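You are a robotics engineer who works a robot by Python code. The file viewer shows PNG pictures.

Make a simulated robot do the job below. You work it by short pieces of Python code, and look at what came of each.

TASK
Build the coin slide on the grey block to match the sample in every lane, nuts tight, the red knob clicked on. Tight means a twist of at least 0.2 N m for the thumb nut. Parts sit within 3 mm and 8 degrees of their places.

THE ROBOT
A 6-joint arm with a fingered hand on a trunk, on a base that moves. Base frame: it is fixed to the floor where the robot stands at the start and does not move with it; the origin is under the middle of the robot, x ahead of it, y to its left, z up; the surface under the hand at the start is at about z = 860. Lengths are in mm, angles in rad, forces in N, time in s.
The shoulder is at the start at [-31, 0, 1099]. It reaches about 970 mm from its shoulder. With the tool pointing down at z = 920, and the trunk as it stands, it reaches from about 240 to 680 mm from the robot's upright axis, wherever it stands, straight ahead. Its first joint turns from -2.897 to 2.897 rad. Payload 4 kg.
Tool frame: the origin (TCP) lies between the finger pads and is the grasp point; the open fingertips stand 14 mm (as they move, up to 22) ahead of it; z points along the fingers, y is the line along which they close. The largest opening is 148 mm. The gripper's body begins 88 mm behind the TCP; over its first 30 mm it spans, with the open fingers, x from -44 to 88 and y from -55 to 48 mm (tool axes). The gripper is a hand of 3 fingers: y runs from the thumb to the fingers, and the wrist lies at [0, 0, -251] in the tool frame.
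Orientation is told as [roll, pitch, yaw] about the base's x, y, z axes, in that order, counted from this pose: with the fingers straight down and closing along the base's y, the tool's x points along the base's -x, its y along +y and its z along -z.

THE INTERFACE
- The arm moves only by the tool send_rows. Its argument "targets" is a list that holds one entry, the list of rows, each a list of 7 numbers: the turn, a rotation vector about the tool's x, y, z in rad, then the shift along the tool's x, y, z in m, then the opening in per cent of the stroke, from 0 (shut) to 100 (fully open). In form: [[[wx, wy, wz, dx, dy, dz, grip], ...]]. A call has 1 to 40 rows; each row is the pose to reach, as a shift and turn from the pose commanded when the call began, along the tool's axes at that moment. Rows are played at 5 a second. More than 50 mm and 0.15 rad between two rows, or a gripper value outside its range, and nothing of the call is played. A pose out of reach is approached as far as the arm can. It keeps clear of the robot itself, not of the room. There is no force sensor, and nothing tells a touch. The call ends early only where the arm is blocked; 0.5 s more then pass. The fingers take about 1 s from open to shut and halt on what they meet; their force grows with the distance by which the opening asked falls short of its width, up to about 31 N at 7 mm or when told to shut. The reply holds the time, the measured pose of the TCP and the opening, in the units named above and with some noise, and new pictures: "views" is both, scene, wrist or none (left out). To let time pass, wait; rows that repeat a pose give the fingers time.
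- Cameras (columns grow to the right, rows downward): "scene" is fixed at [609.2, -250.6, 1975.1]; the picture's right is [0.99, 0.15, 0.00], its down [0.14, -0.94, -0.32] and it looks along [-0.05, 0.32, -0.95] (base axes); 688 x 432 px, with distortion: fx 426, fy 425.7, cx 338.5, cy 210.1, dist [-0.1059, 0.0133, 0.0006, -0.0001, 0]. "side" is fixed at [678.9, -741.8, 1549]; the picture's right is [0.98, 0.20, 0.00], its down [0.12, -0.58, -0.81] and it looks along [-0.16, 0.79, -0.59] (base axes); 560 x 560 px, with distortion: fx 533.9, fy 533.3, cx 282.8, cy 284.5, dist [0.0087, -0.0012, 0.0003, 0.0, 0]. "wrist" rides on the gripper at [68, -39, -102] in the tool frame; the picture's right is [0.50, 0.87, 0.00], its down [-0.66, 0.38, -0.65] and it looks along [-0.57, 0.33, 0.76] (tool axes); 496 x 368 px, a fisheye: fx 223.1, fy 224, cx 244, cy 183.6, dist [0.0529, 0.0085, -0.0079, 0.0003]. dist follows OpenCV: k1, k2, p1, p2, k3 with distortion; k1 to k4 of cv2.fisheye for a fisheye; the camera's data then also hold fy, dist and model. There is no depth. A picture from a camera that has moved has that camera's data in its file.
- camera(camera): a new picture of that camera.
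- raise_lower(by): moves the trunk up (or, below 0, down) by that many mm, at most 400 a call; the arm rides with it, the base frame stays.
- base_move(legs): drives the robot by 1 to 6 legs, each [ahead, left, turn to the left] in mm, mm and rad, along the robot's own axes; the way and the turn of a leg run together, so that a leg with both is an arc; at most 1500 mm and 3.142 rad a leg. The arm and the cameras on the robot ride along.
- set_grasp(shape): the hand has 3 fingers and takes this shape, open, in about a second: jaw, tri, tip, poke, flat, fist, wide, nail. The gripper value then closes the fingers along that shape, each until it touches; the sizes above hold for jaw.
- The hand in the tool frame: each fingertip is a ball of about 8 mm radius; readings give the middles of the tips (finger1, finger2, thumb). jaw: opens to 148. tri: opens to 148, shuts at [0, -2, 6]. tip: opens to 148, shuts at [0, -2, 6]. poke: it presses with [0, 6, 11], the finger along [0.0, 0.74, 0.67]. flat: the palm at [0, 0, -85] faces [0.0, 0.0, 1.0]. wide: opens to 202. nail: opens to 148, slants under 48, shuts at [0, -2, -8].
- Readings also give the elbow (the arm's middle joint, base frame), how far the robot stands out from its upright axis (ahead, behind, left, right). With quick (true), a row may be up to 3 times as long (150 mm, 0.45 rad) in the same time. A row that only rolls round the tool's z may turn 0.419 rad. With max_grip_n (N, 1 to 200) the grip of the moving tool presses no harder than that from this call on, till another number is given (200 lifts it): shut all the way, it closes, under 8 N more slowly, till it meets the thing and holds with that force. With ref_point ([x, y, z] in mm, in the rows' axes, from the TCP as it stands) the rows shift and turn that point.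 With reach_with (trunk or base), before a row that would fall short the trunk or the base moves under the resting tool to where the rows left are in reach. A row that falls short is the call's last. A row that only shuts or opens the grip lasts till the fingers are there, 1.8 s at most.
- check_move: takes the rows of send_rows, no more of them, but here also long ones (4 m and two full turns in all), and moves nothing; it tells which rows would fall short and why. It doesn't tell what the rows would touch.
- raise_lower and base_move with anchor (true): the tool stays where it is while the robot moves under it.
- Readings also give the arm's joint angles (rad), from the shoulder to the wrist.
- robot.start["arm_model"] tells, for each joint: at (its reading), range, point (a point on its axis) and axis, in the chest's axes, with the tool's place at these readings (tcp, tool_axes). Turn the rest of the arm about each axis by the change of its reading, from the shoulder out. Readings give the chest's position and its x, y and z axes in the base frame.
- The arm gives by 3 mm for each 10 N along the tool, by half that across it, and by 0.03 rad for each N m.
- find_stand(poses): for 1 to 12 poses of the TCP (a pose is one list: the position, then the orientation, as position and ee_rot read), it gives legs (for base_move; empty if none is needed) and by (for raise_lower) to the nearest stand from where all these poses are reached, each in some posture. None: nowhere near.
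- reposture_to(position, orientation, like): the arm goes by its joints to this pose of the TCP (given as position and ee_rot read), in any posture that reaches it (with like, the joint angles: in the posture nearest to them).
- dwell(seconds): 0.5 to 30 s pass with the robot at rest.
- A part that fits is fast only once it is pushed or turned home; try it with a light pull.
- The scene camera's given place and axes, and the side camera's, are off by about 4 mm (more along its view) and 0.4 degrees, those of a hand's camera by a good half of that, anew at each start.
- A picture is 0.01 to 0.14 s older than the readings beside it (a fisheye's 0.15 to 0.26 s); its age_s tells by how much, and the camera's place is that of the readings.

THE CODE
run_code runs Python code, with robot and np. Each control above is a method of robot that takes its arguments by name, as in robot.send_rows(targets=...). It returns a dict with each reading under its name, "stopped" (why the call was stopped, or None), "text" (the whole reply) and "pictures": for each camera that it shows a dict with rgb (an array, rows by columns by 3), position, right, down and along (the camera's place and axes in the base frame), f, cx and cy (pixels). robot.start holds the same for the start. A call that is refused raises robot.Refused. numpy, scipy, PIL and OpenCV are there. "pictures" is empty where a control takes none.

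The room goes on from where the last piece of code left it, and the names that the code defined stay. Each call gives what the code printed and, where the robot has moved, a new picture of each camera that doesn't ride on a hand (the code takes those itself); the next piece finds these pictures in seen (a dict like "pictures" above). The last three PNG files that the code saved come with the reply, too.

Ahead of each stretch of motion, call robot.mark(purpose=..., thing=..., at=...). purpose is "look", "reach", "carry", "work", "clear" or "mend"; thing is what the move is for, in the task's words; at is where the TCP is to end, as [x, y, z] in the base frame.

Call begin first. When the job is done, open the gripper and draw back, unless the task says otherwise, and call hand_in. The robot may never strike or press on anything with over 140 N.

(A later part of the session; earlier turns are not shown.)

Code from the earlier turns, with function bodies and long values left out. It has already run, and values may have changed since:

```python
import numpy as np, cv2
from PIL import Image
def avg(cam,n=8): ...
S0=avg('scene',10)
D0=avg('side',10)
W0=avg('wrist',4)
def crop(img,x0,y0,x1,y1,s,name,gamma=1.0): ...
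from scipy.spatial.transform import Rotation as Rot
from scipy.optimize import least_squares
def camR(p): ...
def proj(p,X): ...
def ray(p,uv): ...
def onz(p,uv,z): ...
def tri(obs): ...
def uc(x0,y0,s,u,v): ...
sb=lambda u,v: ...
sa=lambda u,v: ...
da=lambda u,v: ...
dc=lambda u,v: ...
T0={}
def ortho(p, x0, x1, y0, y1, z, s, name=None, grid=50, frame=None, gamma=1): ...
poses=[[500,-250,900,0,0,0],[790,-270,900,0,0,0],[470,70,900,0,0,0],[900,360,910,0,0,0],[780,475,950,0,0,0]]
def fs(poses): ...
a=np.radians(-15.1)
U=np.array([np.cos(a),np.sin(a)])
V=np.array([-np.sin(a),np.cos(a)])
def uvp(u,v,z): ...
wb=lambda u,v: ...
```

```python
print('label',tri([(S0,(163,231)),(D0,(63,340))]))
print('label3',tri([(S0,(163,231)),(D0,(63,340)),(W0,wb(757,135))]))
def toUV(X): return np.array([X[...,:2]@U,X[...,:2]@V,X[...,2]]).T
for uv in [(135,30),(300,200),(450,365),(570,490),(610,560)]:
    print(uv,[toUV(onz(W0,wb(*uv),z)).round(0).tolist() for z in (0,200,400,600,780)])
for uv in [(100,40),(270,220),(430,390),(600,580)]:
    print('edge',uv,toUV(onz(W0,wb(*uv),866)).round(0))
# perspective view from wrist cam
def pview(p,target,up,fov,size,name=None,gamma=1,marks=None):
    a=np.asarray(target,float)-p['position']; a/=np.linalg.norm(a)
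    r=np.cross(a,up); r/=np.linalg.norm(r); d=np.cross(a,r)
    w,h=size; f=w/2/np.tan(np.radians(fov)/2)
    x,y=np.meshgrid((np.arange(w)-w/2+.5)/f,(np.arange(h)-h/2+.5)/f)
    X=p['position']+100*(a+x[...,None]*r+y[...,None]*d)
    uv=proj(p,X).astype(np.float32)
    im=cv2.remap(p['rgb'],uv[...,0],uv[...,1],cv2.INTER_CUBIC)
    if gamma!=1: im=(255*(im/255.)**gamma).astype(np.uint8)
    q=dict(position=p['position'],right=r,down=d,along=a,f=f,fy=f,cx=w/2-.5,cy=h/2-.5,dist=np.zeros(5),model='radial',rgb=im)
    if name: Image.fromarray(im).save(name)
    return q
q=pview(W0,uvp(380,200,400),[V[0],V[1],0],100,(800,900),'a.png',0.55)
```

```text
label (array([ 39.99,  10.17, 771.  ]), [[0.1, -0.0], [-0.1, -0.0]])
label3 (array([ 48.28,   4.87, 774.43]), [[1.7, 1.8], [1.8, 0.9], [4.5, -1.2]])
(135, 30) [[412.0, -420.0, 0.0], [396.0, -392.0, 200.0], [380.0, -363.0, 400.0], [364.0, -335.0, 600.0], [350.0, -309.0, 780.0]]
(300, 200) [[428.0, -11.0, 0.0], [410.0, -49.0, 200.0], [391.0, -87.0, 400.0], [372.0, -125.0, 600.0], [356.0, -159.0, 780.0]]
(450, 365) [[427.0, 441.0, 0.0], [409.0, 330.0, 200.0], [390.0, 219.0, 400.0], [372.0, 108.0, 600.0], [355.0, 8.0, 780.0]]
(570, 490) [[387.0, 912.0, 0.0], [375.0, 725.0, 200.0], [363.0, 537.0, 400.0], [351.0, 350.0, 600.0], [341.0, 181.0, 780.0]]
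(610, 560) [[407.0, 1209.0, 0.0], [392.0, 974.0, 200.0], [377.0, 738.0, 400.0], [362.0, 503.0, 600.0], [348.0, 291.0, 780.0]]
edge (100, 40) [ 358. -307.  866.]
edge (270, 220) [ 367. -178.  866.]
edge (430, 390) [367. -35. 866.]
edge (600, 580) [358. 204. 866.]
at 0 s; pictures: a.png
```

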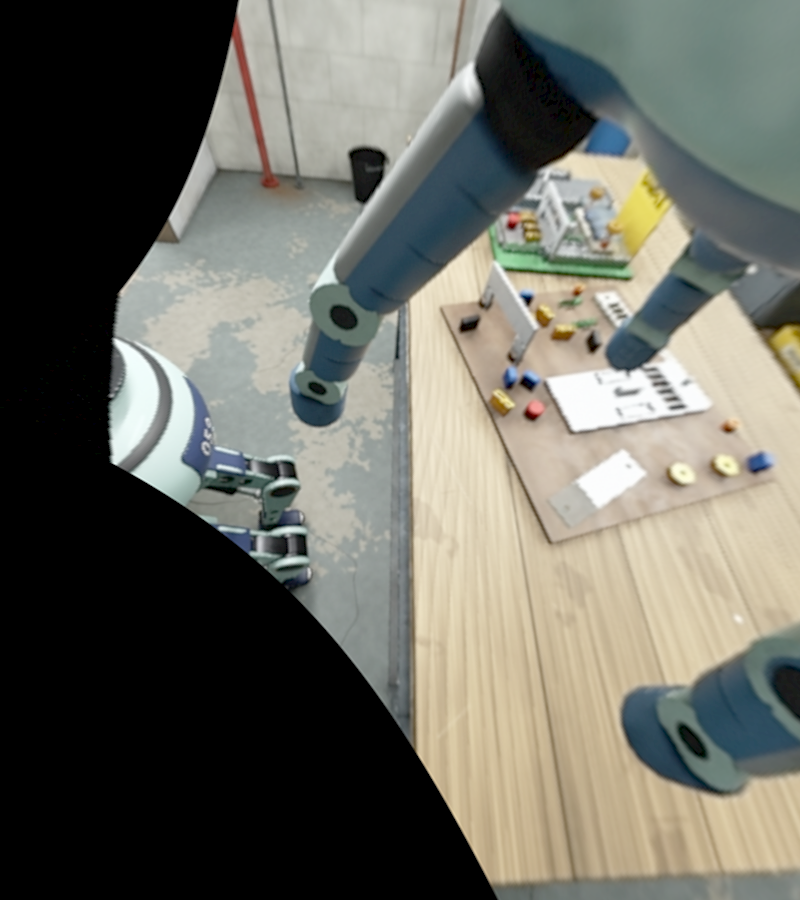

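```python
r=robot.camera(camera='wrist'); print(r.keys())
ps=[]
for i in range(6):
    p=robot.camera(camera='wrist')['pictures']['wrist']; ps.append(p)
    print(p['position'],np.round(p['right']*1000,1),np.round(p['along']*1000,1),p['age_s'])
AM=robot.start['arm_model']
def fk_chest(q):
    T=np.eye(4)
    for i in range(7):
        ax=np.array(AM['axis'][i]); 
        if np.linalg.norm(ax)<.5: continue
        ax=ax/np.linalg.norm(ax); pt=np.array(AM['point'][i]); R=Rot.from_rotvec(ax*(q[i]-AM['at'][i])).as_matrix()
        M=np.eye(4); M[:3,:3]=R; M[:3,3]=pt-R@pt; T=T@M
    E=np.eye(4); E[:3,:3]=np.array(AM['tool_axes']).T; E[:3,3]=AM['tcp']
    return T@E
def chestT(r):
    C=np.eye(4); C[:3,:3]=np.array(r['chest axes']).T; C[:3,3]=r['chest position']; return C
C0=chestT(robot.start)
print(C0@fk_chest(robot.start['joint angles']))
R0=np.diag([-1.,1,-1])
def eul2R(e): return Rot.from_euler('xyz',e).as_matrix()@R0
def R2eul(R): return Rot.from_matrix(R@R0.T).as_euler('xyz')
lo=np.array(AM['range'])[:,0]; hi=np.array(AM['range'])[:,1]; JI=[0,1,3,4,5,6]
def ik(C,pos,R,q0):
    def f(x):
        q=np.zeros(7); q[JI]=x; T=C@fk_chest(q)
        return np.r_[T[:3,3]-pos,300*Rot.from_matrix(T[:3,:3]@R.T).as_rotvec()]
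    s=least_squares(f,np.clip(np.array(q0)[JI],lo[JI]+1e-3,hi[JI]-1e-3),bounds=(lo[JI],hi[JI]))
    q=np.zeros(7); q[JI]=s.x; return q,np.linalg.norm(s.fun)
def baseT(u,v,h):
    B=np.eye(4); B[:3,:3]=Rot.from_euler('z',h).as_matrix(); B[:3,3]=uvp(u,v,0); return B
for (u,v) in [(215,280),(225,290)]:
    C=baseT(u,v,a)@C0
    for nm,p in dict(dog=[768,-262,880],blk=[470,50,880],knob=[910,378,910],knobhi=[910,378,1000],ins=[885,425,910],stud=[777,470,950],slide=[650,-123,890],yel=[458,-100,880],sp=[773,-203,880]).items():
        q,e=ik(C,np.array(p,float),eul2R([0,0,1.57]),[0,0.3,0,1.5,0,1.2,0]); print(u,v,nm,q,round(e,1))
```

```text
dict_keys(['stopped', 'text', 'taken', 'pictures'])
[ 238.7 -317.8 1235. ] [-502.1  864.9   -0.8] [ 566.6  328.3 -755.8] 0.206
[ 238.7 -317.8 1235. ] [-502.1  864.9   -0.8] [ 566.6  328.3 -755.8] 0.206
[ 238.7 -317.8 1235. ] [-502.1  864.9   -0.8] [ 566.6  328.3 -755.8] 0.206
[ 238.7 -317.8 1235. ] [-502.1  864.9   -0.8] [ 566.6  328.3 -755.8] 0.206
[ 238.7 -317.8 1235. ] [-502.1  864.9   -0.8] [ 566.6  328.3 -755.8] 0.206
[ 238.7 -317.8 1235. ] [-502.1  864.9   -0.8] [ 566.6  328.3 -755.8] 0.206
[[  -1.      0.     -0.    305.72]
 [   0.      1.      0.   -278.48]
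 [   0.      0.     -1.   1133.77]
 [   0.      0.      0.      1.  ]]
215 280 dog [0.5  1.09 0.   0.62 0.08 1.29 2.36] 0.0
215 280 blk [0.42 0.13 0.   2.56 0.21 0.31 2.27] 0.0
215 280 knob [-0.39  0.82  0.    1.12  0.15  1.02  3.  ] 86.6
215 280 knobhi [-0.4   0.73  0.    1.02  0.13  1.2   3.  ] 94.2
215 280 ins [-0.45  0.76  0.    1.25  0.21  0.92  3.  ] 100.5
215 280 stud [-0.54  0.5   0.    1.69  0.32  0.73  3.  ] 114.3
215 280 slide [0.46 0.54 0.   1.72 0.1  0.75 2.35] 0.0
215 280 yel [0.75 0.32 0.   2.24 0.23 0.48 1.93] 0.0
215 280 sp [0.43 0.92 0.   0.96 0.07 1.12 2.42] 0.0
225 290 dog [0.52 1.07 0.   0.67 0.08 1.27 2.34] 0.0
225 290 blk [0.47 0.13 0.   2.57 0.22 0.32 2.2 ] 2.8
225 290 knob [-0.39  0.78  0.    1.19  0.16  0.98  3.  ] 83.5
225 290 knobhi [-0.39  0.69  0.    1.1   0.13  1.17  3.  ] 91.1
225 290 ins [-0.44  0.73  0.    1.32  0.21  0.89  3.  ] 97.3
225 290 stud [-0.53  0.47  0.    1.74  0.32  0.71  3.  ] 111.6
225 290 slide [0.49 0.53 0.   1.73 0.11 0.74 2.32] 0.0
225 290 yel [0.79 0.33 0.   2.24 0.24 0.48 1.88] 0.0
225 290 sp [0.45 0.91 0.   1.   0.07 1.1  2.4 ] 0.0
at 0 s; pictures: none, as the robot has not moved
```

```python
LOG=[]
def poseT(r):
    T=np.eye(4); T[:3,:3]=eul2R(r['ee_rot']); T[:3,3]=r['position']; return T
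def show(r):
    print('t',r['clock'],'stop',r['stopped'],'pos',r['position'],'rot',r['ee_rot'],'w',r['gripper_width'],'tips',r['fingertips'])
tg=np.array(uvp(212,280,0))[:2]-np.array([3.2,2.1]); th=a-0.002
Vm=np.array([[np.sin(th)/th,-(1-np.cos(th))/th],[(1-np.cos(th))/th,np.sin(th)/th]])
# first leg: an arc that stops 60 mm short of the stand, second leg: straight in
tg1=tg-60*U
l=np.linalg.solve(Vm,tg1); print(l, 'if not an arc, u would be',(l+[3.2,2.1])@U)
robot.mark(purpose='reach',thing='slide',at=[500,-130,1134])
r=robot.base_move(legs=[[float(l[0]),float(l[1]),float(th)],[60,0,0]])
print(r['text']); LAST=r
print(toUV(np.array(r['robot x, y, heading'])))
W1=avg('wrist',4)
crop(W1['rgb'],0,0,496,368,2.5,'a.png')
```

```text
[184.86 256.03] if not an arc, u would be 114.32434424554317
clock: 6.9
position: [401.3, -154.2, 1133.0]
ee_rot: [0.0, 0.0, -0.199]
gripper_width: 148.1
shape: jaw
fingertips: [[71.3, 41.1, 6.3], [-70.6, 40.8, 6.2], [-0.2, -81.4, 5.5]]
joint angles: [0.77, 0.047, 0.0, 1.745, 0.113, 1.241, -2.37]
elbow: [213.1, 131.3, 1461.7]
trunk travel left (down, up): [-251.0, 66.0]
robot x, y, heading: [155.1, 179.0, -0.2]
stands out: [388.0, 292.0, 349.0, 370.0]
chest position: [97.4, 191.6, 1104.5]
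chest axes: [[0.9686, -0.1955, -0.1534], [0.1978, 0.9802, 0.0], [0.1503, -0.0303, 0.9882]]
stopped in leg 1: the robot was blocked (the scanner: something stands in the base's way); the commanded pose is now the measured one
[103.11 213.22  -0.2 ]
at 7 s; pictures: scene, side, a.png
```

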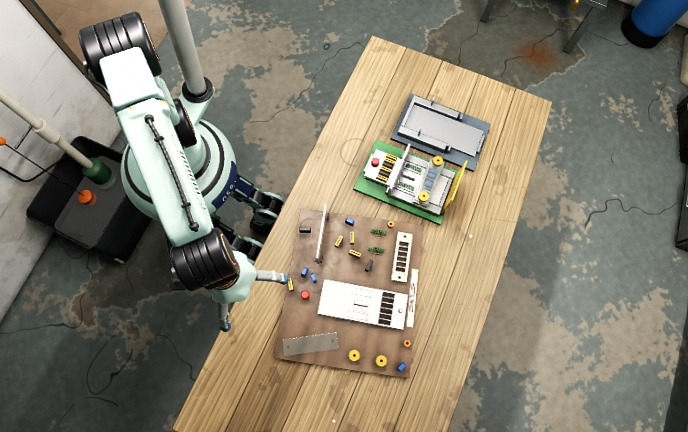

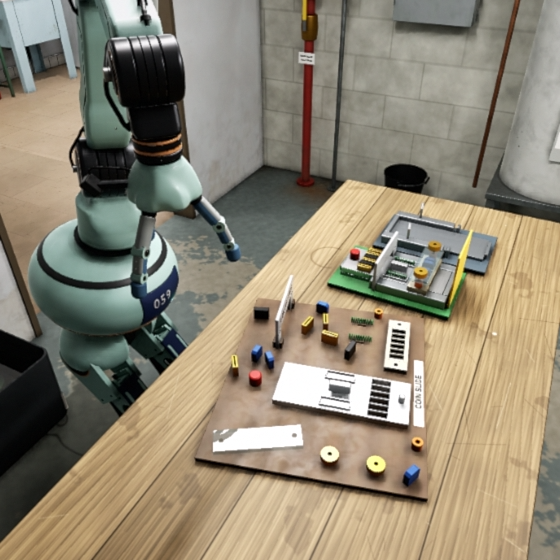

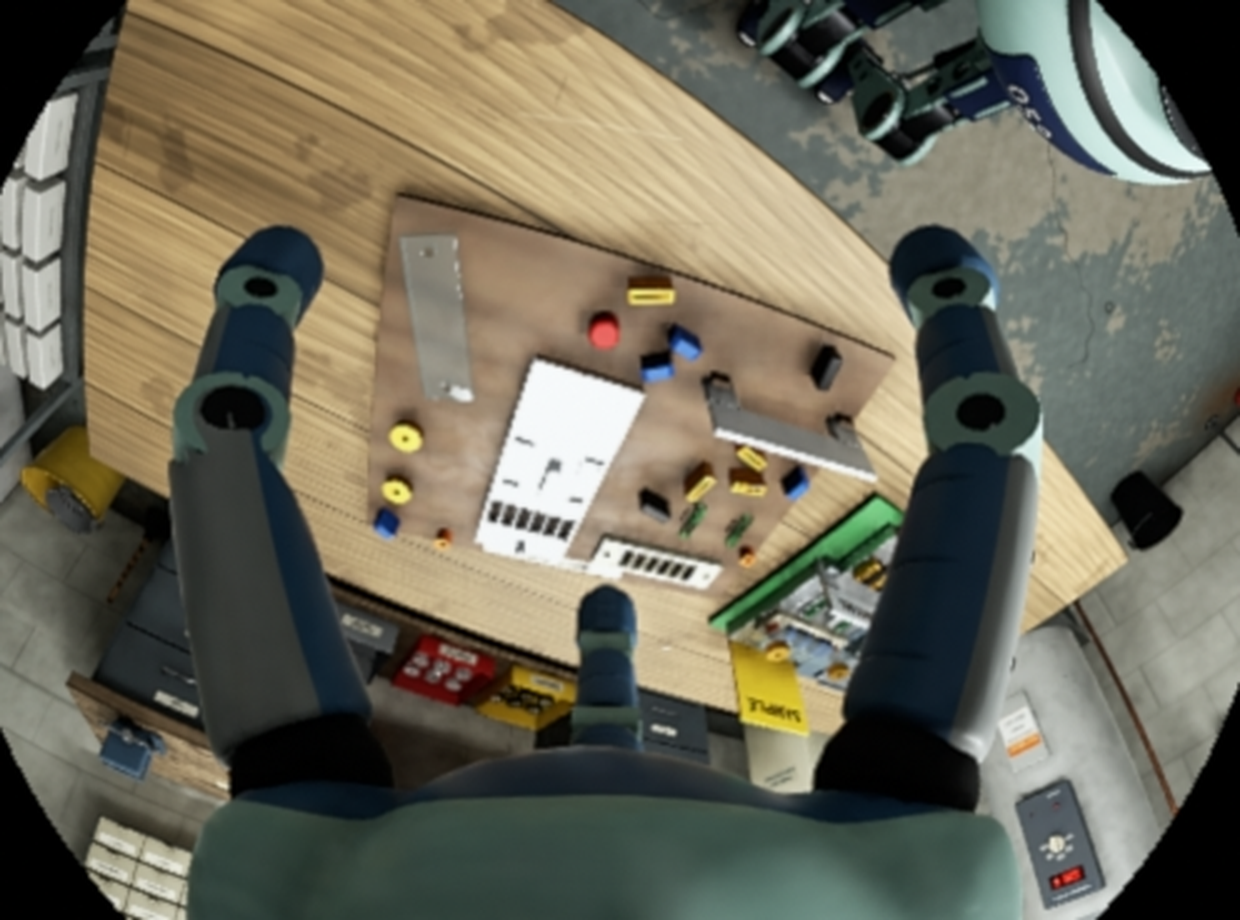

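```python
CMD=poseT(LAST)
def row(T,g,base=None):
    B=CMD if base is None else base
    D=np.linalg.inv(B)@T
    return [float(x) for x in np.r_[Rot.from_matrix(D[:3,:3]).as_rotvec(),D[:3,3]/1000,g]]
def mkT(pos,yaw,R=None):
    T=np.eye(4); T[:3,:3]=eul2R([0,0,yaw]) if R is None else R; T[:3,3]=pos; return T
def chk(*Ts):
    r=robot.check_move(targets=[[row(T,100) for T in Ts]]); return r['text']
sh=(chestT(LAST)@np.array([30,0,0,1]))[:3]; print('shoulder',sh,toUV(sh))
for d in (700,720,735,745,755,780,820,860,900):
    p=sh[:2]+d*U
    print(d,chk(mkT([p[0],p[1],1000],-.2),mkT([p[0],p[1],890],-.2)))
```

```text
shoulder [ 126.46  185.73 1099.9 ] [  73.71  212.26 1099.9 ]
700 every row is in reach
fingertips at the last pose, as now bent (base frame): [[741.0, 58.0, 885.0], [880.0, 30.0, 885.0], [786.0, -77.0, 885.0]]
720 would fall short: row 1, 2 (row 1: the arm is stretched; short by 15.0 mm and 0.0 rad; another posture of the arm reaches the last pose; with reach_with the robot looks for a place from which the rows are in reach)
fingertips at the last pose, as now bent (base frame): [[760.0, 53.0, 885.0], [900.0, 24.0, 885.0], [806.0, -82.0, 885.0]]
735 would fall short: row 1, 2 (row 1: the arm is stretched; short by 35.0 mm and 0.0 rad; the last pose is in reach with the trunk moved by 50.0 mm; with reach_with the robot looks for a place from which the rows are in reach)
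fingertips at the last pose, as now bent (base frame): [[775.0, 49.0, 885.0], [914.0, 21.0, 885.0], [820.0, -86.0, 885.0]]
745 would fall short: row 1, 2 (row 1: the arm is stretched; short by 48.0 mm and 0.0 rad; no clear posture reaches the last pose from here; it does with the base 100.0 mm ahead and 0.0 to the left; it does with the tool turned by [0.297, -0.436, 0.0] rad about the base axes; with reach_with the robot looks for a place from which the rows are in reach)
fingertips at the last pose, as now bent (base frame): [[784.0, 46.0, 885.0], [924.0, 18.0, 885.0], [830.0, -89.0, 885.0]]
755 would fall short: row 1, 2 (row 1: the arm is stretched; short by 64.0 mm and 0.0 rad; no clear posture reaches the last pose from here; it does with the base 100.0 mm ahead and 0.0 to the left; it does with the tool turned by [-0.105, -0.506, 0.0] rad about the base axes; with reach_with the robot looks for a place from which the rows are in reach)
fingertips at the last pose, as now bent (base frame): [[794.0, 44.0, 885.0], [933.0, 15.0, 885.0], [839.0, -91.0, 885.0]]
780 would fall short: row 1, 2 (row 1: the arm is stretched; short by 93.0 mm and 0.0 rad; no clear posture reaches the last pose from here; it does with the base 200.0 mm ahead and 0.0 to the left; it does with the tool turned by [-0.105, -0.506, 0.0] rad about the base axes; with reach_with the robot looks for a place from which the rows are in reach)
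fingertips at the last pose, as now bent (base frame): [[818.0, 37.0, 885.0], [958.0, 9.0, 885.0], [863.0, -98.0, 885.0]]
820 would fall short: row 1, 2 (row 1: the arm is stretched; short by 147.0 mm and 0.0 rad; no clear posture reaches the last pose from here; it does with the base 200.0 mm ahead and 0.0 to the left; with reach_with the robot looks for a place from which the rows are in reach)
fingertips at the last pose, as now bent (base frame): [[857.0, 27.0, 885.0], [996.0, -2.0, 885.0], [902.0, -108.0, 885.0]]
860 would fall short: row 1, 2 (row 1: the arm is stretched; short by 193.0 mm and 0.0 rad; no clear posture reaches the last pose from here; it does with the base 200.0 mm ahead and 0.0 to the left; with reach_with the robot looks for a place from which the rows are in reach)
fingertips at the last pose, as now bent (base frame): [[896.0, 16.0, 885.0], [1035.0, -12.0, 885.0], [941.0, -119.0, 885.0]]
900 would fall short: row 1, 2 (row 1: the arm is stretched; short by 240.0 mm and 0.0 rad; no clear posture reaches the last pose from here; it does with the base 300.0 mm ahead and 0.0 to the left; with reach_with the robot looks for a place from which the rows are in reach)
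fingertips at the last pose, as now bent (base frame): [[934.0, 6.0, 885.0], [1073.0, -23.0, 885.0], [979.0, -129.0, 885.0]]
at 7 s; pictures: scene, side
```

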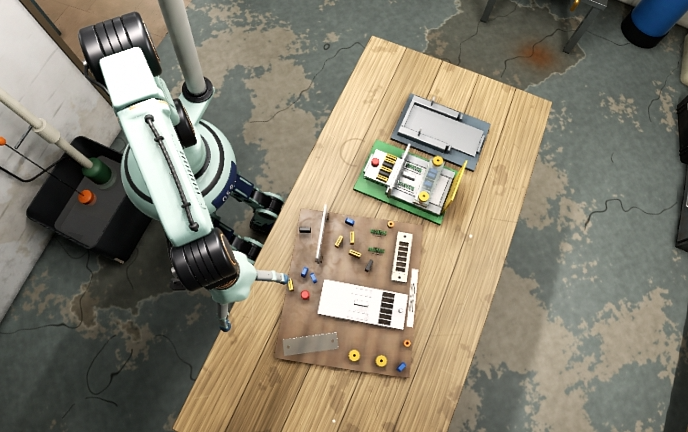

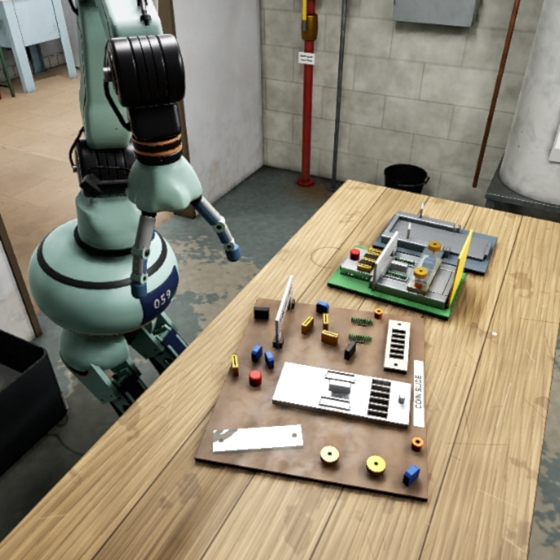

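```python
robot.mark(purpose='reach',thing='slide',at=[465,75,1195])
r=robot.raise_lower(by=62); print(r['text'])
h=r['robot x, y, heading'][2]; b=np.array(r['robot x, y, heading'][:2])
d=np.array(uvp(100,445,0))[:2]-b
l=np.array([[np.cos(h),np.sin(h)],[-np.sin(h),np.cos(h)]])@d
r=robot.base_move(legs=[[float(l[0]),float(l[1]),0.0]]); print(r['text']); LAST=r
print(toUV(np.array(r['robot x, y, heading'])))
sh=(chestT(LAST)@np.array([30,0,0,1]))[:3]; print('shoulder',sh,toUV(sh))
CMD=poseT(LAST)
W2=avg('wrist',4)
crop(W2['rgb'],0,0,496,368,2.5,'a.png')
```

```text
clock: 8.2
position: [400.5, -152.4, 1194.4]
ee_rot: [0.0, 0.0, -0.201]
gripper_width: 148.1
shape: jaw
fingertips: [[71.3, 41.1, 6.3], [-70.6, 40.8, 6.2], [-0.2, -81.4, 5.5]]
joint angles: [0.763, 0.065, 0.0, 1.819, 0.054, 1.206, -2.349]
elbow: [211.7, 126.9, 1531.8]
trunk travel left (down, up): [-313.0, 4.0]
robot x, y, heading: [155.3, 178.9, -0.2]
stands out: [387.0, 260.0, 349.0, 369.0]
chest position: [119.6, 187.4, 1168.1]
chest axes: [[0.9776, -0.1973, -0.0739], [0.1978, 0.9802, 0.0], [0.0725, -0.0146, 0.9973]]
clock: 11.2
position: [458.3, 71.1, 1196.6]
ee_rot: [-0.002, -0.002, -0.199]
gripper_width: 148.1
shape: jaw
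fingertips: [[71.3, 41.1, 6.3], [-70.6, 40.8, 6.2], [-0.2, -81.4, 5.5]]
joint angles: [0.763, 0.063, 0.0, 1.813, 0.056, 1.21, -2.351]
elbow: [267.9, 349.6, 1534.6]
trunk travel left (down, up): [-313.0, 4.0]
robot x, y, heading: [214.1, 400.4, -0.2]
stands out: [388.0, 260.0, 349.0, 369.0]
chest position: [175.7, 413.2, 1167.8]
chest axes: [[0.9775, -0.1973, -0.0748], [0.1979, 0.9802, -0.0003], [0.0734, -0.0145, 0.9972]]
[102.4  442.35  -0.2 ]
shoulder [ 205.02  407.28 1165.56] [  91.85  446.63 1165.56]
at 11 s; pictures: scene, side, a.png
```

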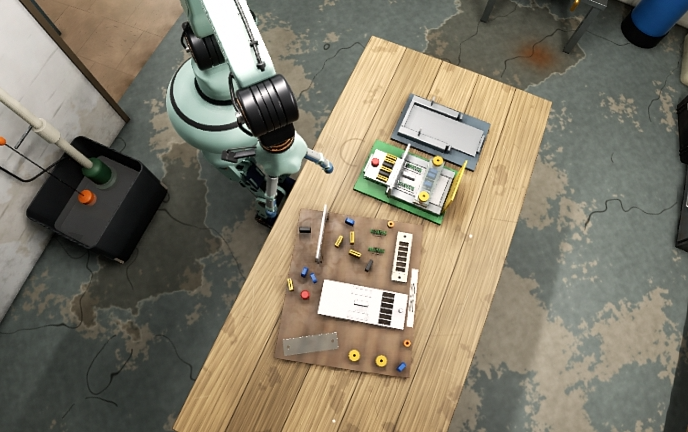

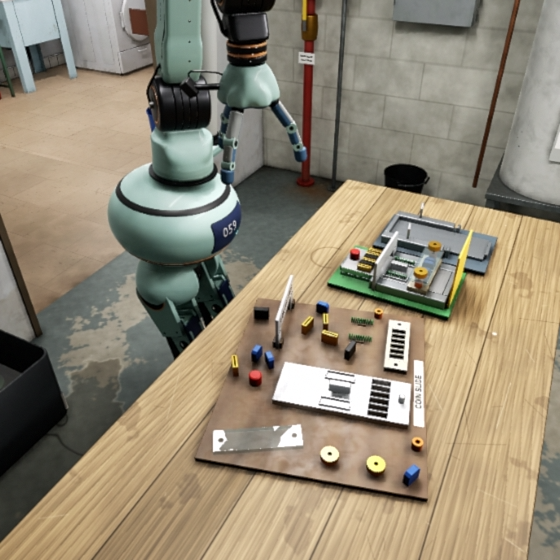

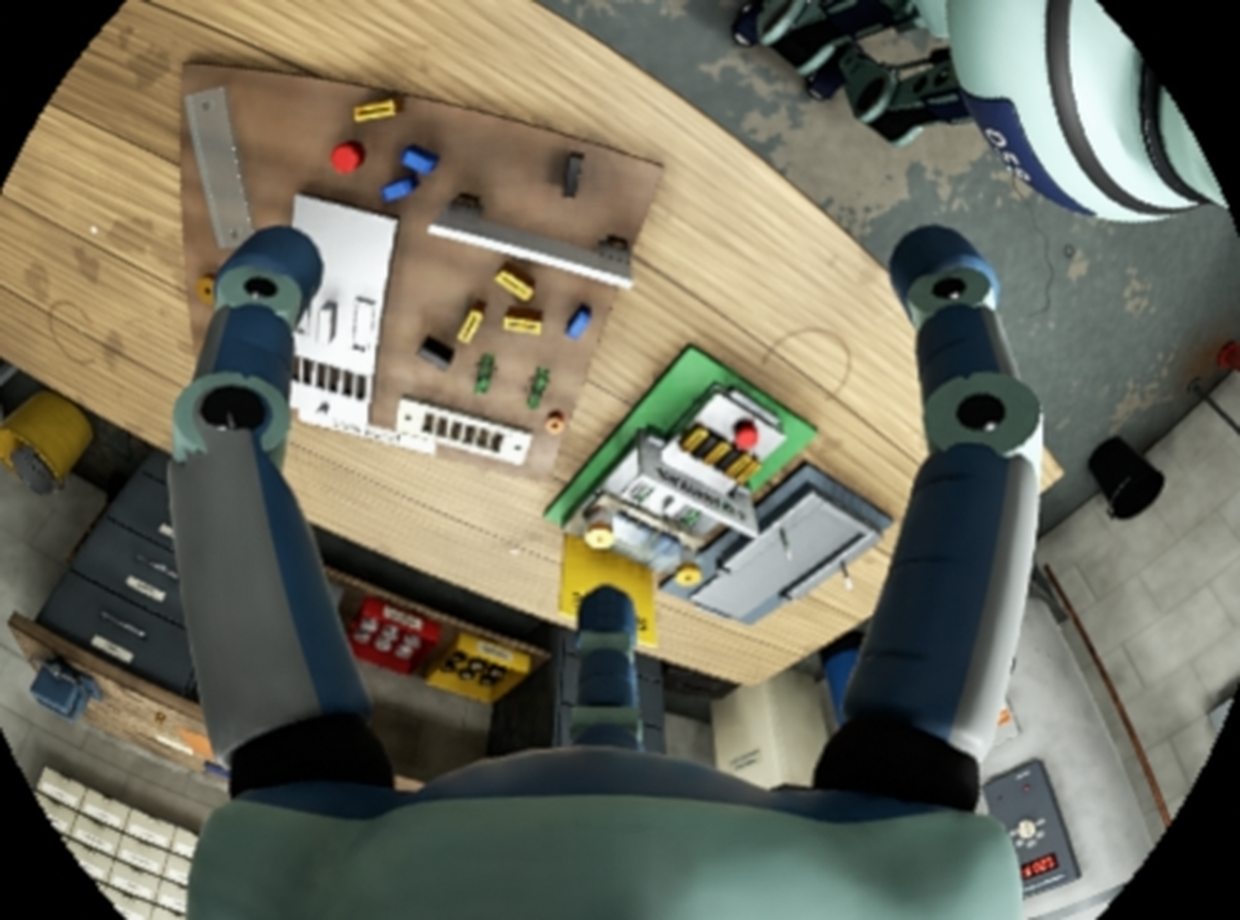

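```python
from scipy.spatial.transform import Slerp
def gen(T0,wps,g0,acc=0.4):
    # wps: list of dict(T,v=40,b=blend mm,g=grip from the start of this leg)
    Ps=[T0[:3,3]]+[w['T'][:3,3] for w in wps]; Rs=Rot.from_matrix([T0[:3,:3]]+[w['T'][:3,:3] for w in wps])
    n=len(wps); L=[np.linalg.norm(Ps[i+1]-Ps[i]) for i in range(n)]
    sl=Slerp(np.arange(n+1),Rs)
    ss=np.linspace(0,n,400*n+1); P=np.array([np.interp(ss,np.arange(n+1),[p[k] for p in Ps]) for k in range(3)]).T
    for i in range(1,n):
        b=wps[i-1].get('b',0)
        if b<=0 or min(L[i-1],L[i])<1e-6: continue
        b1=min(b/L[i-1],.5); b2=min(b/L[i],.5)
        A=Ps[i]+(Ps[i-1]-Ps[i])*b1; B=Ps[i]+(Ps[i+1]-Ps[i])*b2
        m=(ss>=i-b1)&(ss<=i+b2); s=ss[m]; t=np.where(s<i,.5*(s-(i-b1))/b1,.5+.5*(s-i)/b2)[:,None]
        P[m]=(1-t)**2*A+2*t*(1-t)*Ps[i]+t*t*B
    R=sl(ss); seg=np.minimum((ss[1:]-1e-9).astype(int),n-1)
    v=np.array([w.get('v',42) for w in wps])[seg]; wv=np.array([w.get('w',0.135) for w in wps])[seg]
    dt=np.maximum(np.linalg.norm(np.diff(P,axis=0),axis=1)/v,(R[:-1].inv()*R[1:]).magnitude()/wv)+1e-9
    tau=np.r_[0,np.cumsum(dt)]; tm=.5*(tau[1:]+tau[:-1])
    f=np.minimum(1,np.minimum(np.sqrt(2*acc*tm+.02),np.sqrt(2*acc*(tau[-1]-tm)+.02)))
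    t=np.r_[0,np.cumsum(dt/f)]; N=max(1,int(np.ceil(t[-1]-.05)))
    sk=np.interp(np.arange(1,N+1)*t[-1]/N,t,ss); out=[]; gs=[]; g=g0
    for w in wps: g=w.get('g',g); gs.append(g)
    for s in sk:
        T=np.eye(4); T[:3,3]=[np.interp(s,ss,P[:,k]) for k in range(3)]; T[:3,:3]=sl(min(s,n)).as_matrix()
        out.append((T,gs[min(int(s-1e-6),n-1)]))
    return out
GRIP=100.
def send(seq,views='none',quiet=False,**kw):
    global CMD,LAST,GRIP
    for i in range(0,len(seq),40):
        part=seq[i:i+40]
        r=robot.send_rows(targets=[[row(T,g) for T,g in part]],views=views,**kw)
        LAST=r; LOG.append({k:v for k,v in r.items() if k!='pictures'})
        if r['stopped']:
            print('STOPPED',r['text']); CMD=poseT(r); GRIP=part[-1][1]; return r
        CMD=part[-1][0].copy(); GRIP=part[-1][1]
    if not quiet:
        M=poseT(r); print('t',r['clock'],'pos',r['position'],'rot',r['ee_rot'],'dev',M[:3,3]-CMD[:3,3],(Rot.from_matrix(M[:3,:3]@CMD[:3,:3].T).as_rotvec()*1000).round(0),'w',r['gripper_width'],'tips',r['fingertips'])
        extra=[l for l in r['text'].split('\n') if ':' not in l or l.split(':')[0] not in robot.start]
        if extra: print(extra)
    return r
def W(pos,yaw,**kw): return dict(T=mkT(np.array(pos,float),yaw),**kw)
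def go(*wps,**kw): return send(gen(CMD,list(wps),GRIP),**kw)
def check(*wps):
    seq=gen(CMD,list(wps),GRIP); idx=np.unique(np.linspace(0,len(seq)-1,min(40,len(seq))).astype(int))
    print(len(seq),'rows:',robot.check_move(targets=[[row(*seq[i]) for i in idx]])['text'].split('\n')[0])
def pct(w): return float(np.clip(w/148.*100,0,100))
# wrist camera in tool frame
def camtool(p,r):
    T=poseT(r); return T[:3,:3].T@(p['position']-T[:3,3]), camR(p)@T[:3,:3]
for p,r in ((W0,robot.start),(W2,LAST)): 
    c,Rc=camtool(p,r); print(c,np.round(Rc*1000,1).tolist())
CP,CR=camtool(W0,robot.start)
def simcam(T):
    q={k:v for k,v in W2.items() if k!='ims'}; q['position']=T[:3,3]+T[:3,:3]@CP; q['right'],q['down'],q['along']=CR@T[:3,:3].T; return q
T=mkT([745,215,1020],0.25); q=simcam(T)
for k in ('Snut1','Snut2','Sknob','stud1b','stud2b','blkfront','blkback','gplate2'): print(k,proj(q,T0[k])*2.5)
check(W([745,215,1020],0.25))
```

```text
[  66.64  -39.33 -101.07] [[501.2, 865.3, 0.3], [-654.4, 379.2, -654.2], [-566.2, 327.7, 756.4]]
[  68.12  -38.77 -101.36] [[499.7, 866.2, -0.4], [-654.9, 377.5, -654.6], [-566.9, 327.4, 755.9]]
Snut1 [446.57 253.41]
Snut2 [616.35 475.34]
Sknob [906.45 154.04]
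stud1b [808.19 455.53]
stud2b [851.77 565.81]
blkfront [556.27 553.58]
blkback [906.22 390.37]
gplate2 [631.87 634.94]
11 rows: every row is in reach
at 11 s; pictures: scene, side
```

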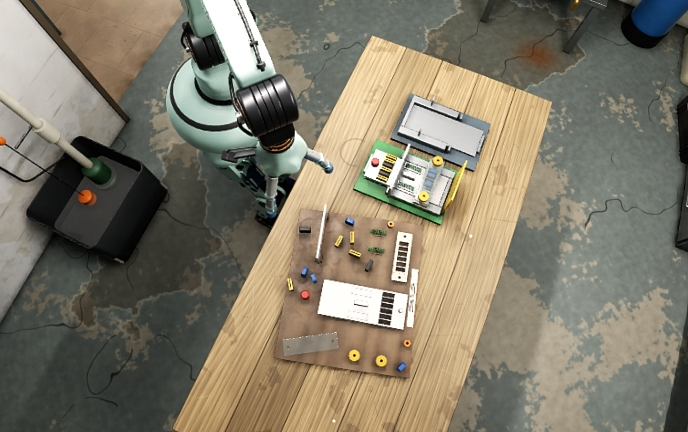

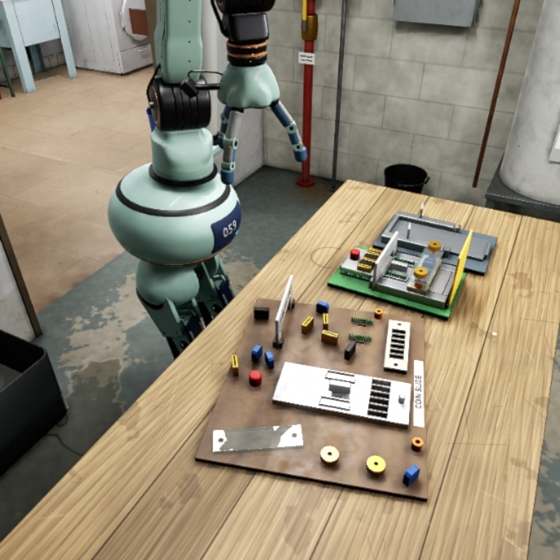

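```python
robot.mark(purpose='look',thing='sample',at=[745,225,1015])
go(W([745,225,1015],0.25))
def snap(n=4):
    p=avg('wrist',n); p.pop('ims'); p['r']={k:v for k,v in LAST.items() if k!='pictures'}; p['cmd']=CMD.copy(); VIEWS.append(p); return p
VIEWS=[]
W3=snap(6)
print(camtool(W3,LAST)[0], CMD[:3,:3].T@(W3['position']-CMD[:3,3]))
print(LAST['text'])
crop(W3['rgb'],0,0,496,368,2.5,'a.png')
q=pview(W3,[740,220,915],[V[0],V[1],0],70,(1200,900),'b.png')
```

```text
t 13.8 pos [744.2, 225.3, 1013.3] rot [0.001, 0.003, 0.249] dev [-0.8  0.3 -1.7] [ 0.  3. -1.] w 148.1 tips [[71.3, 41.1, 6.3], [-70.6, 40.8, 6.2], [-0.2, -81.4, 5.5]]
["joints allow a turn about the tool's z of: [5.061, -0.873]"]
[  66.75  -38.82 -102.94] [  67.18  -38.37 -101.4 ]
clock: 13.8
position: [744.2, 225.3, 1013.3]
ee_rot: [0.001, 0.003, 0.249]
gripper_width: 148.1
shape: jaw
fingertips: [[71.3, 41.1, 6.3], [-70.6, 40.8, 6.2], [-0.2, -81.4, 5.5]]
joint angles: [0.126, 0.604, 0.0, 1.51, 0.009, 0.96, -2.15]
elbow: [456.6, 325.0, 1433.4]
joints allow a turn about the tool's z of: [5.061, -0.873]
trunk travel left (down, up): [-313.0, 4.0]
robot x, y, heading: [214.2, 400.6, -0.2]
stands out: [613.0, 260.0, 349.0, 260.0]
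chest position: [175.7, 413.0, 1167.8]
chest axes: [[0.9775, -0.1973, -0.0748], [0.1979, 0.9802, 0.0], [0.0733, -0.0148, 0.9972]]
at 14 s; pictures: scene, side, a.png, b.png
```

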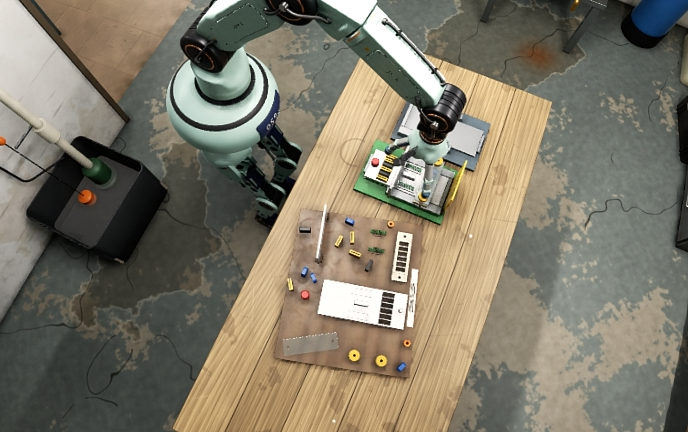

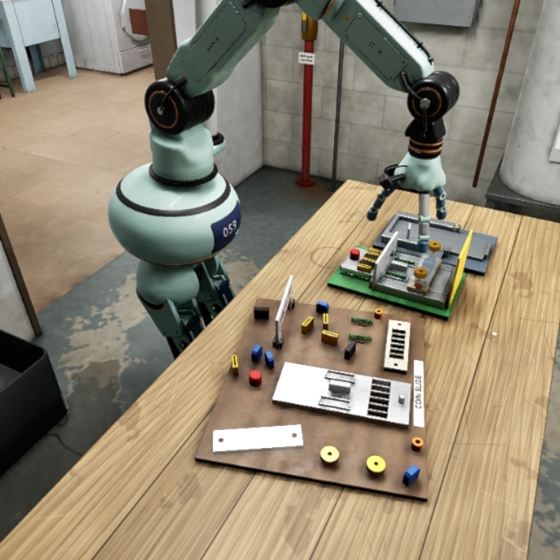

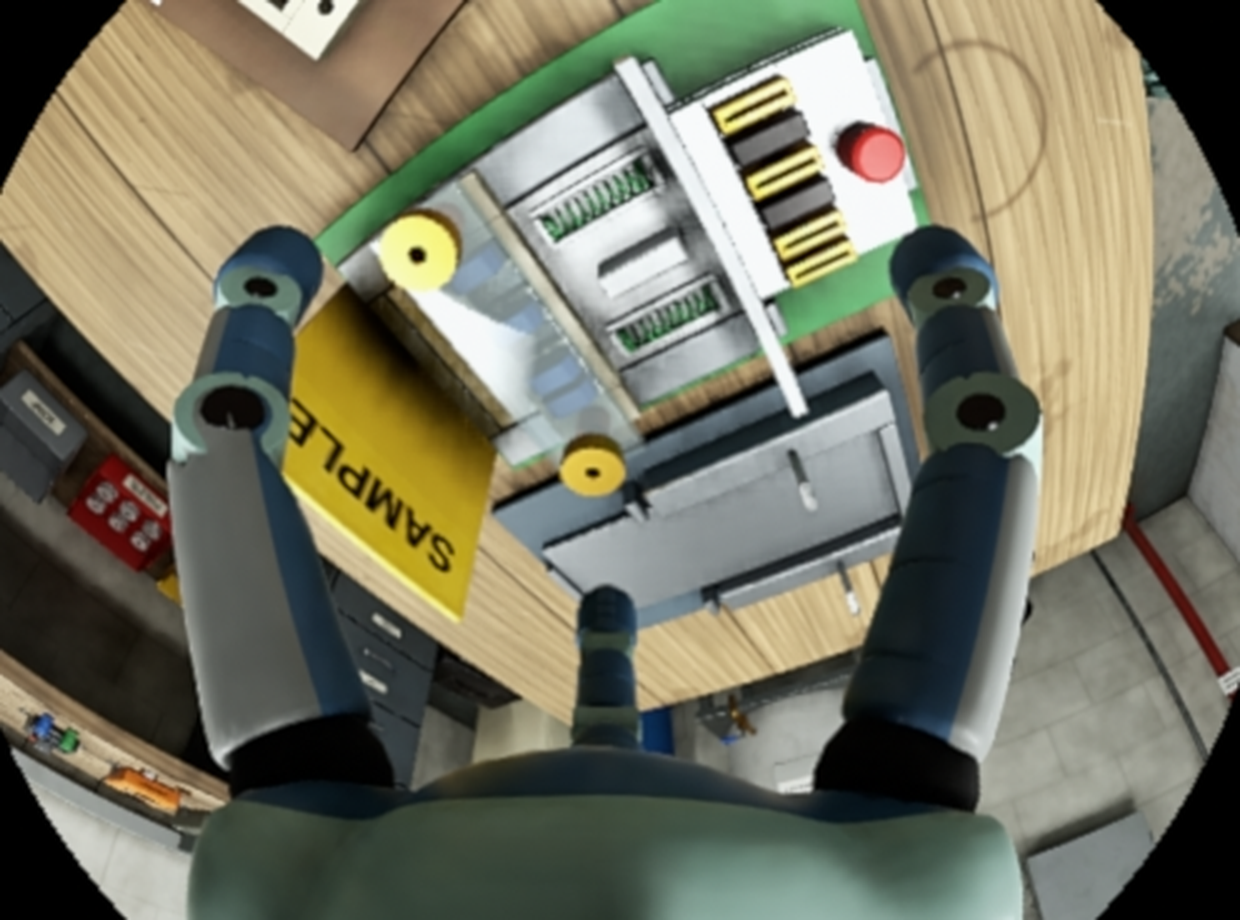

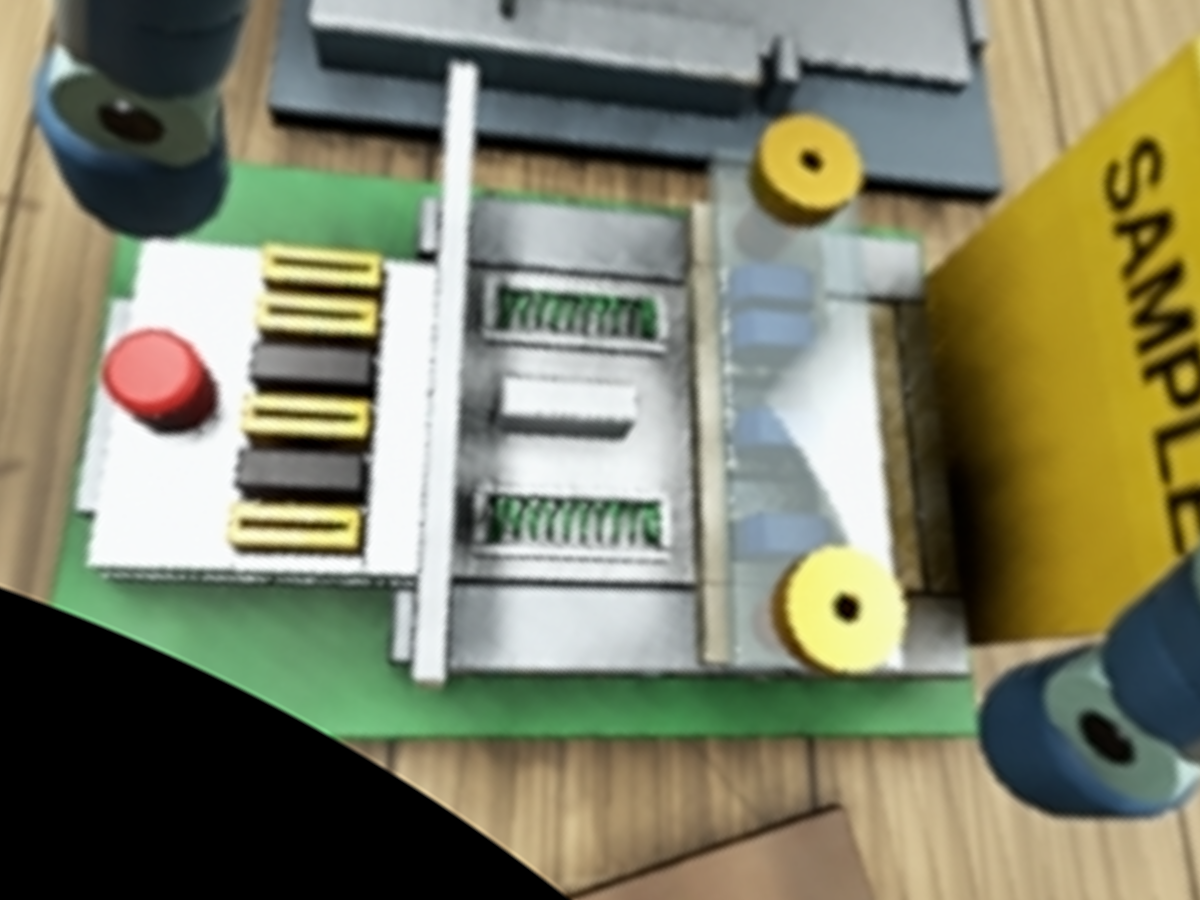

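```python
print(tri([(S0,sb(578,648)),(D0,da(750,563))]))
robot.mark(purpose='reach',thing='slide',at=[648,-123,955])
go(W([700,90,1010],0.12,b=80,g=pct(60)),W([648,-123,955],-0.035))
W4=snap(6)
print(camtool(W4,LAST)[0], CMD[:3,:3].T@(W4['position']-CMD[:3,3]))
crop(W4['rgb'],0,0,496,368,2.5,'a.png')
```

```text
(array([ 647.03, -123.79,  905.71]), [[0.2, 0.0], [-0.3, -0.0]])
t 16.4 pos [646.1, -124.2, 955.4] rot [0.007, 0.004, -0.036] dev [-1.9 -1.2  0.4] [ 7.  4. -1.] w 59.4 tips [[32.9, 18.3, 5.9], [-32.3, 18.7, 5.7], [0.3, -37.4, 6.4]]
["joints allow a turn about the tool's z of: [5.411, -0.524]"]
[  67.63  -38.93 -102.31] [  69.11  -40.84 -102.7 ]
at 16 s; pictures: scene, side, a.png
```

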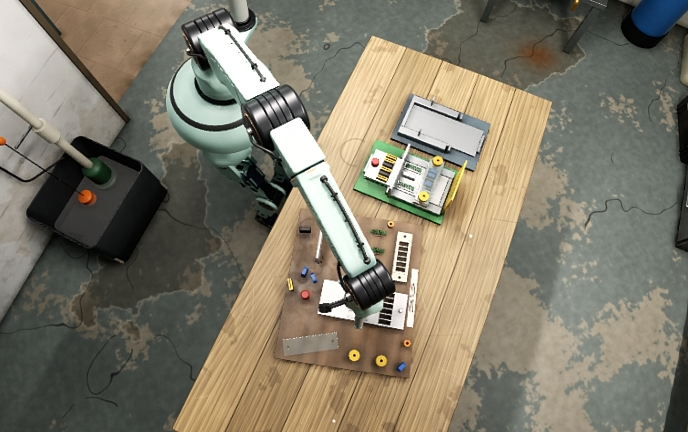

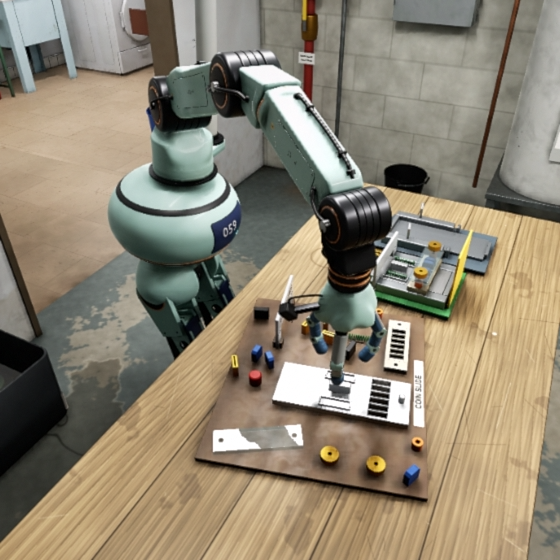

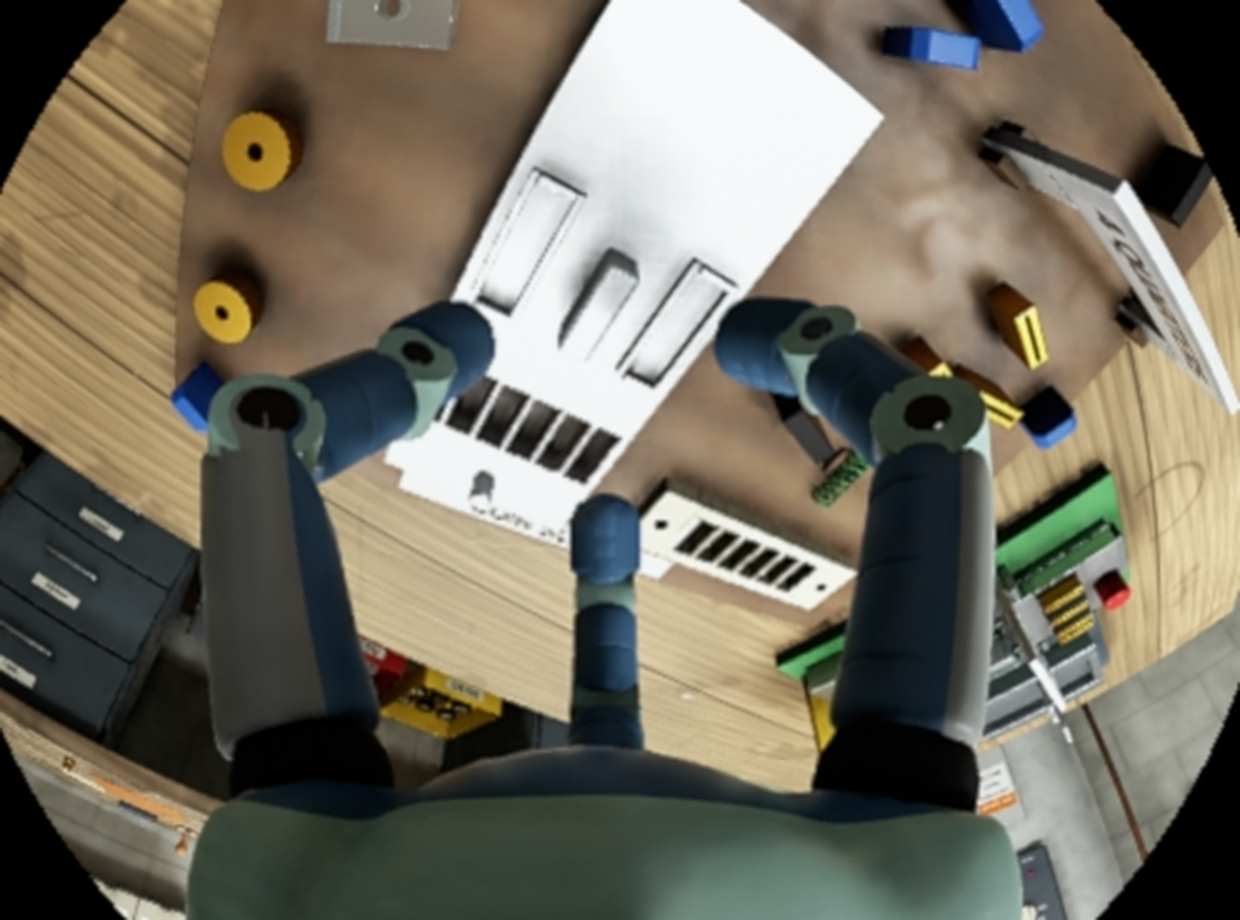

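```python
CPn=np.array([68.,-39,-102]); CRn=camR(dict(right=[.5,.866,0],down=[-.6547,.378,-.6547],along=[-.5669,.3273,.7559]))
TC=dict(W0); TC.pop('ims'); TC['position']=CPn; TC['right'],TC['down'],TC['along']=CRn
w25=lambda u,v:uc(0,0,2.5,u,v)
def onplane(p,uv,n,d):
    r=ray(p,uv); return p['position']+r*((d-p['position']@n)/(r@n))[...,None]
for nm,uv in dict(pip148=(231,407),dip148=(261,287),pip59=(268,408),dip59=(417,353)).items():
    print(nm,[onplane(TC,w25(*uv),np.array([1.,0,0]),d).round(1).tolist() for d in (7,9,11)])
for X in ([71.3,41.1,6.3],[-70.6,40.8,6.2],[-0.2,-81.4,5.5],[32.9,18.3,5.9],[-32.3,18.7,5.7],[0.3,-37.4,6.4]): print(X,proj(TC,X)*2.5+.75)
def sphere_outline(p,c,r,n=60):
    d=np.asarray(c,float)-p['position']; L=np.linalg.norm(d); d/=L
    e1=np.cross(d,[.3,.5,.8]); e1/=np.linalg.norm(e1); e2=np.cross(d,e1); t=np.linspace(0,2*np.pi,n)[:,None]
    return p['position']+d*(L-r*r/L)+r*np.sqrt(1-r*r/L/L)*(np.cos(t)*e1+np.sin(t)*e2)
def overlay(p,curves,box=None,s=3,name=None,gamma=1,col=(255,0,255),pts=None,th=1):
    if box is None:
        uv=np.concatenate([proj(p,c) for c in curves]); m=10
        box=(int(max(0,uv[:,0].min()-m)),int(max(0,uv[:,1].min()-m)),int(min(p['rgb'].shape[1],uv[:,0].max()+m)),int(min(p['rgb'].shape[0],uv[:,1].max()+m)))
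    x0,y0,x1,y1=box
    if s is None or s>50: s=(s or 900)/max(x1-x0,y1-y0)
    a=p['rgb'][y0:y1,x0:x1]
    if gamma!=1: a=(255*(a/255.)**gamma).astype(np.uint8)
    im=cv2.resize(a,(int((x1-x0)*s),int((y1-y0)*s)),interpolation=cv2.INTER_CUBIC); sx=im.shape[1]/(x1-x0); sy=im.shape[0]/(y1-y0)
    f=lambda uv:(((uv-[x0,y0]+.5)*[sx,sy]-.5)*16).round().astype(np.int32)
    for c in curves: cv2.polylines(im,[f(proj(p,c))],False,col,th,cv2.LINE_AA,4)
    if pts is not None:
        for q in f(np.asarray(pts)): cv2.circle(im,(int(q[0]),int(q[1])),20,(0,255,0),-1,cv2.LINE_AA,4)
    if name: Image.fromarray(im).save(name)
    return im
q=dict(TC); q['rgb']=W4['rgb']
overlay(q,[sphere_outline(q,c,8) for c in W4['r']['fingertips']],(130,100,370,270),5,'a.png',0.6)
```

```text
pip148 [[7.0, -66.1, -45.2], [9.0, -65.2, -47.1], [11.0, -64.3, -49.0]]
dip148 [[7.0, -77.4, -15.3], [9.0, -76.1, -18.1], [11.0, -74.9, -20.9]]
pip59 [[7.0, -61.3, -42.5], [9.0, -60.6, -44.4], [11.0, -59.9, -46.4]]
dip59 [[7.0, -45.2, -14.5], [9.0, -45.0, -17.4], [11.0, -44.8, -20.2]]
[71.3, 41.1, 6.3] [935.07 263.59]
[-70.6, 40.8, 6.2] [610.19 607.16]
[-0.2, -81.4, 5.5] [286.31 267.7 ]
[32.9, 18.3, 5.9] [754.92 342.41]
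[-32.3, 18.7, 5.7] [610.11 520.01]
[0.3, -37.4, 6.4] [465.6  342.86]
at 16 s; pictures: a.png
```

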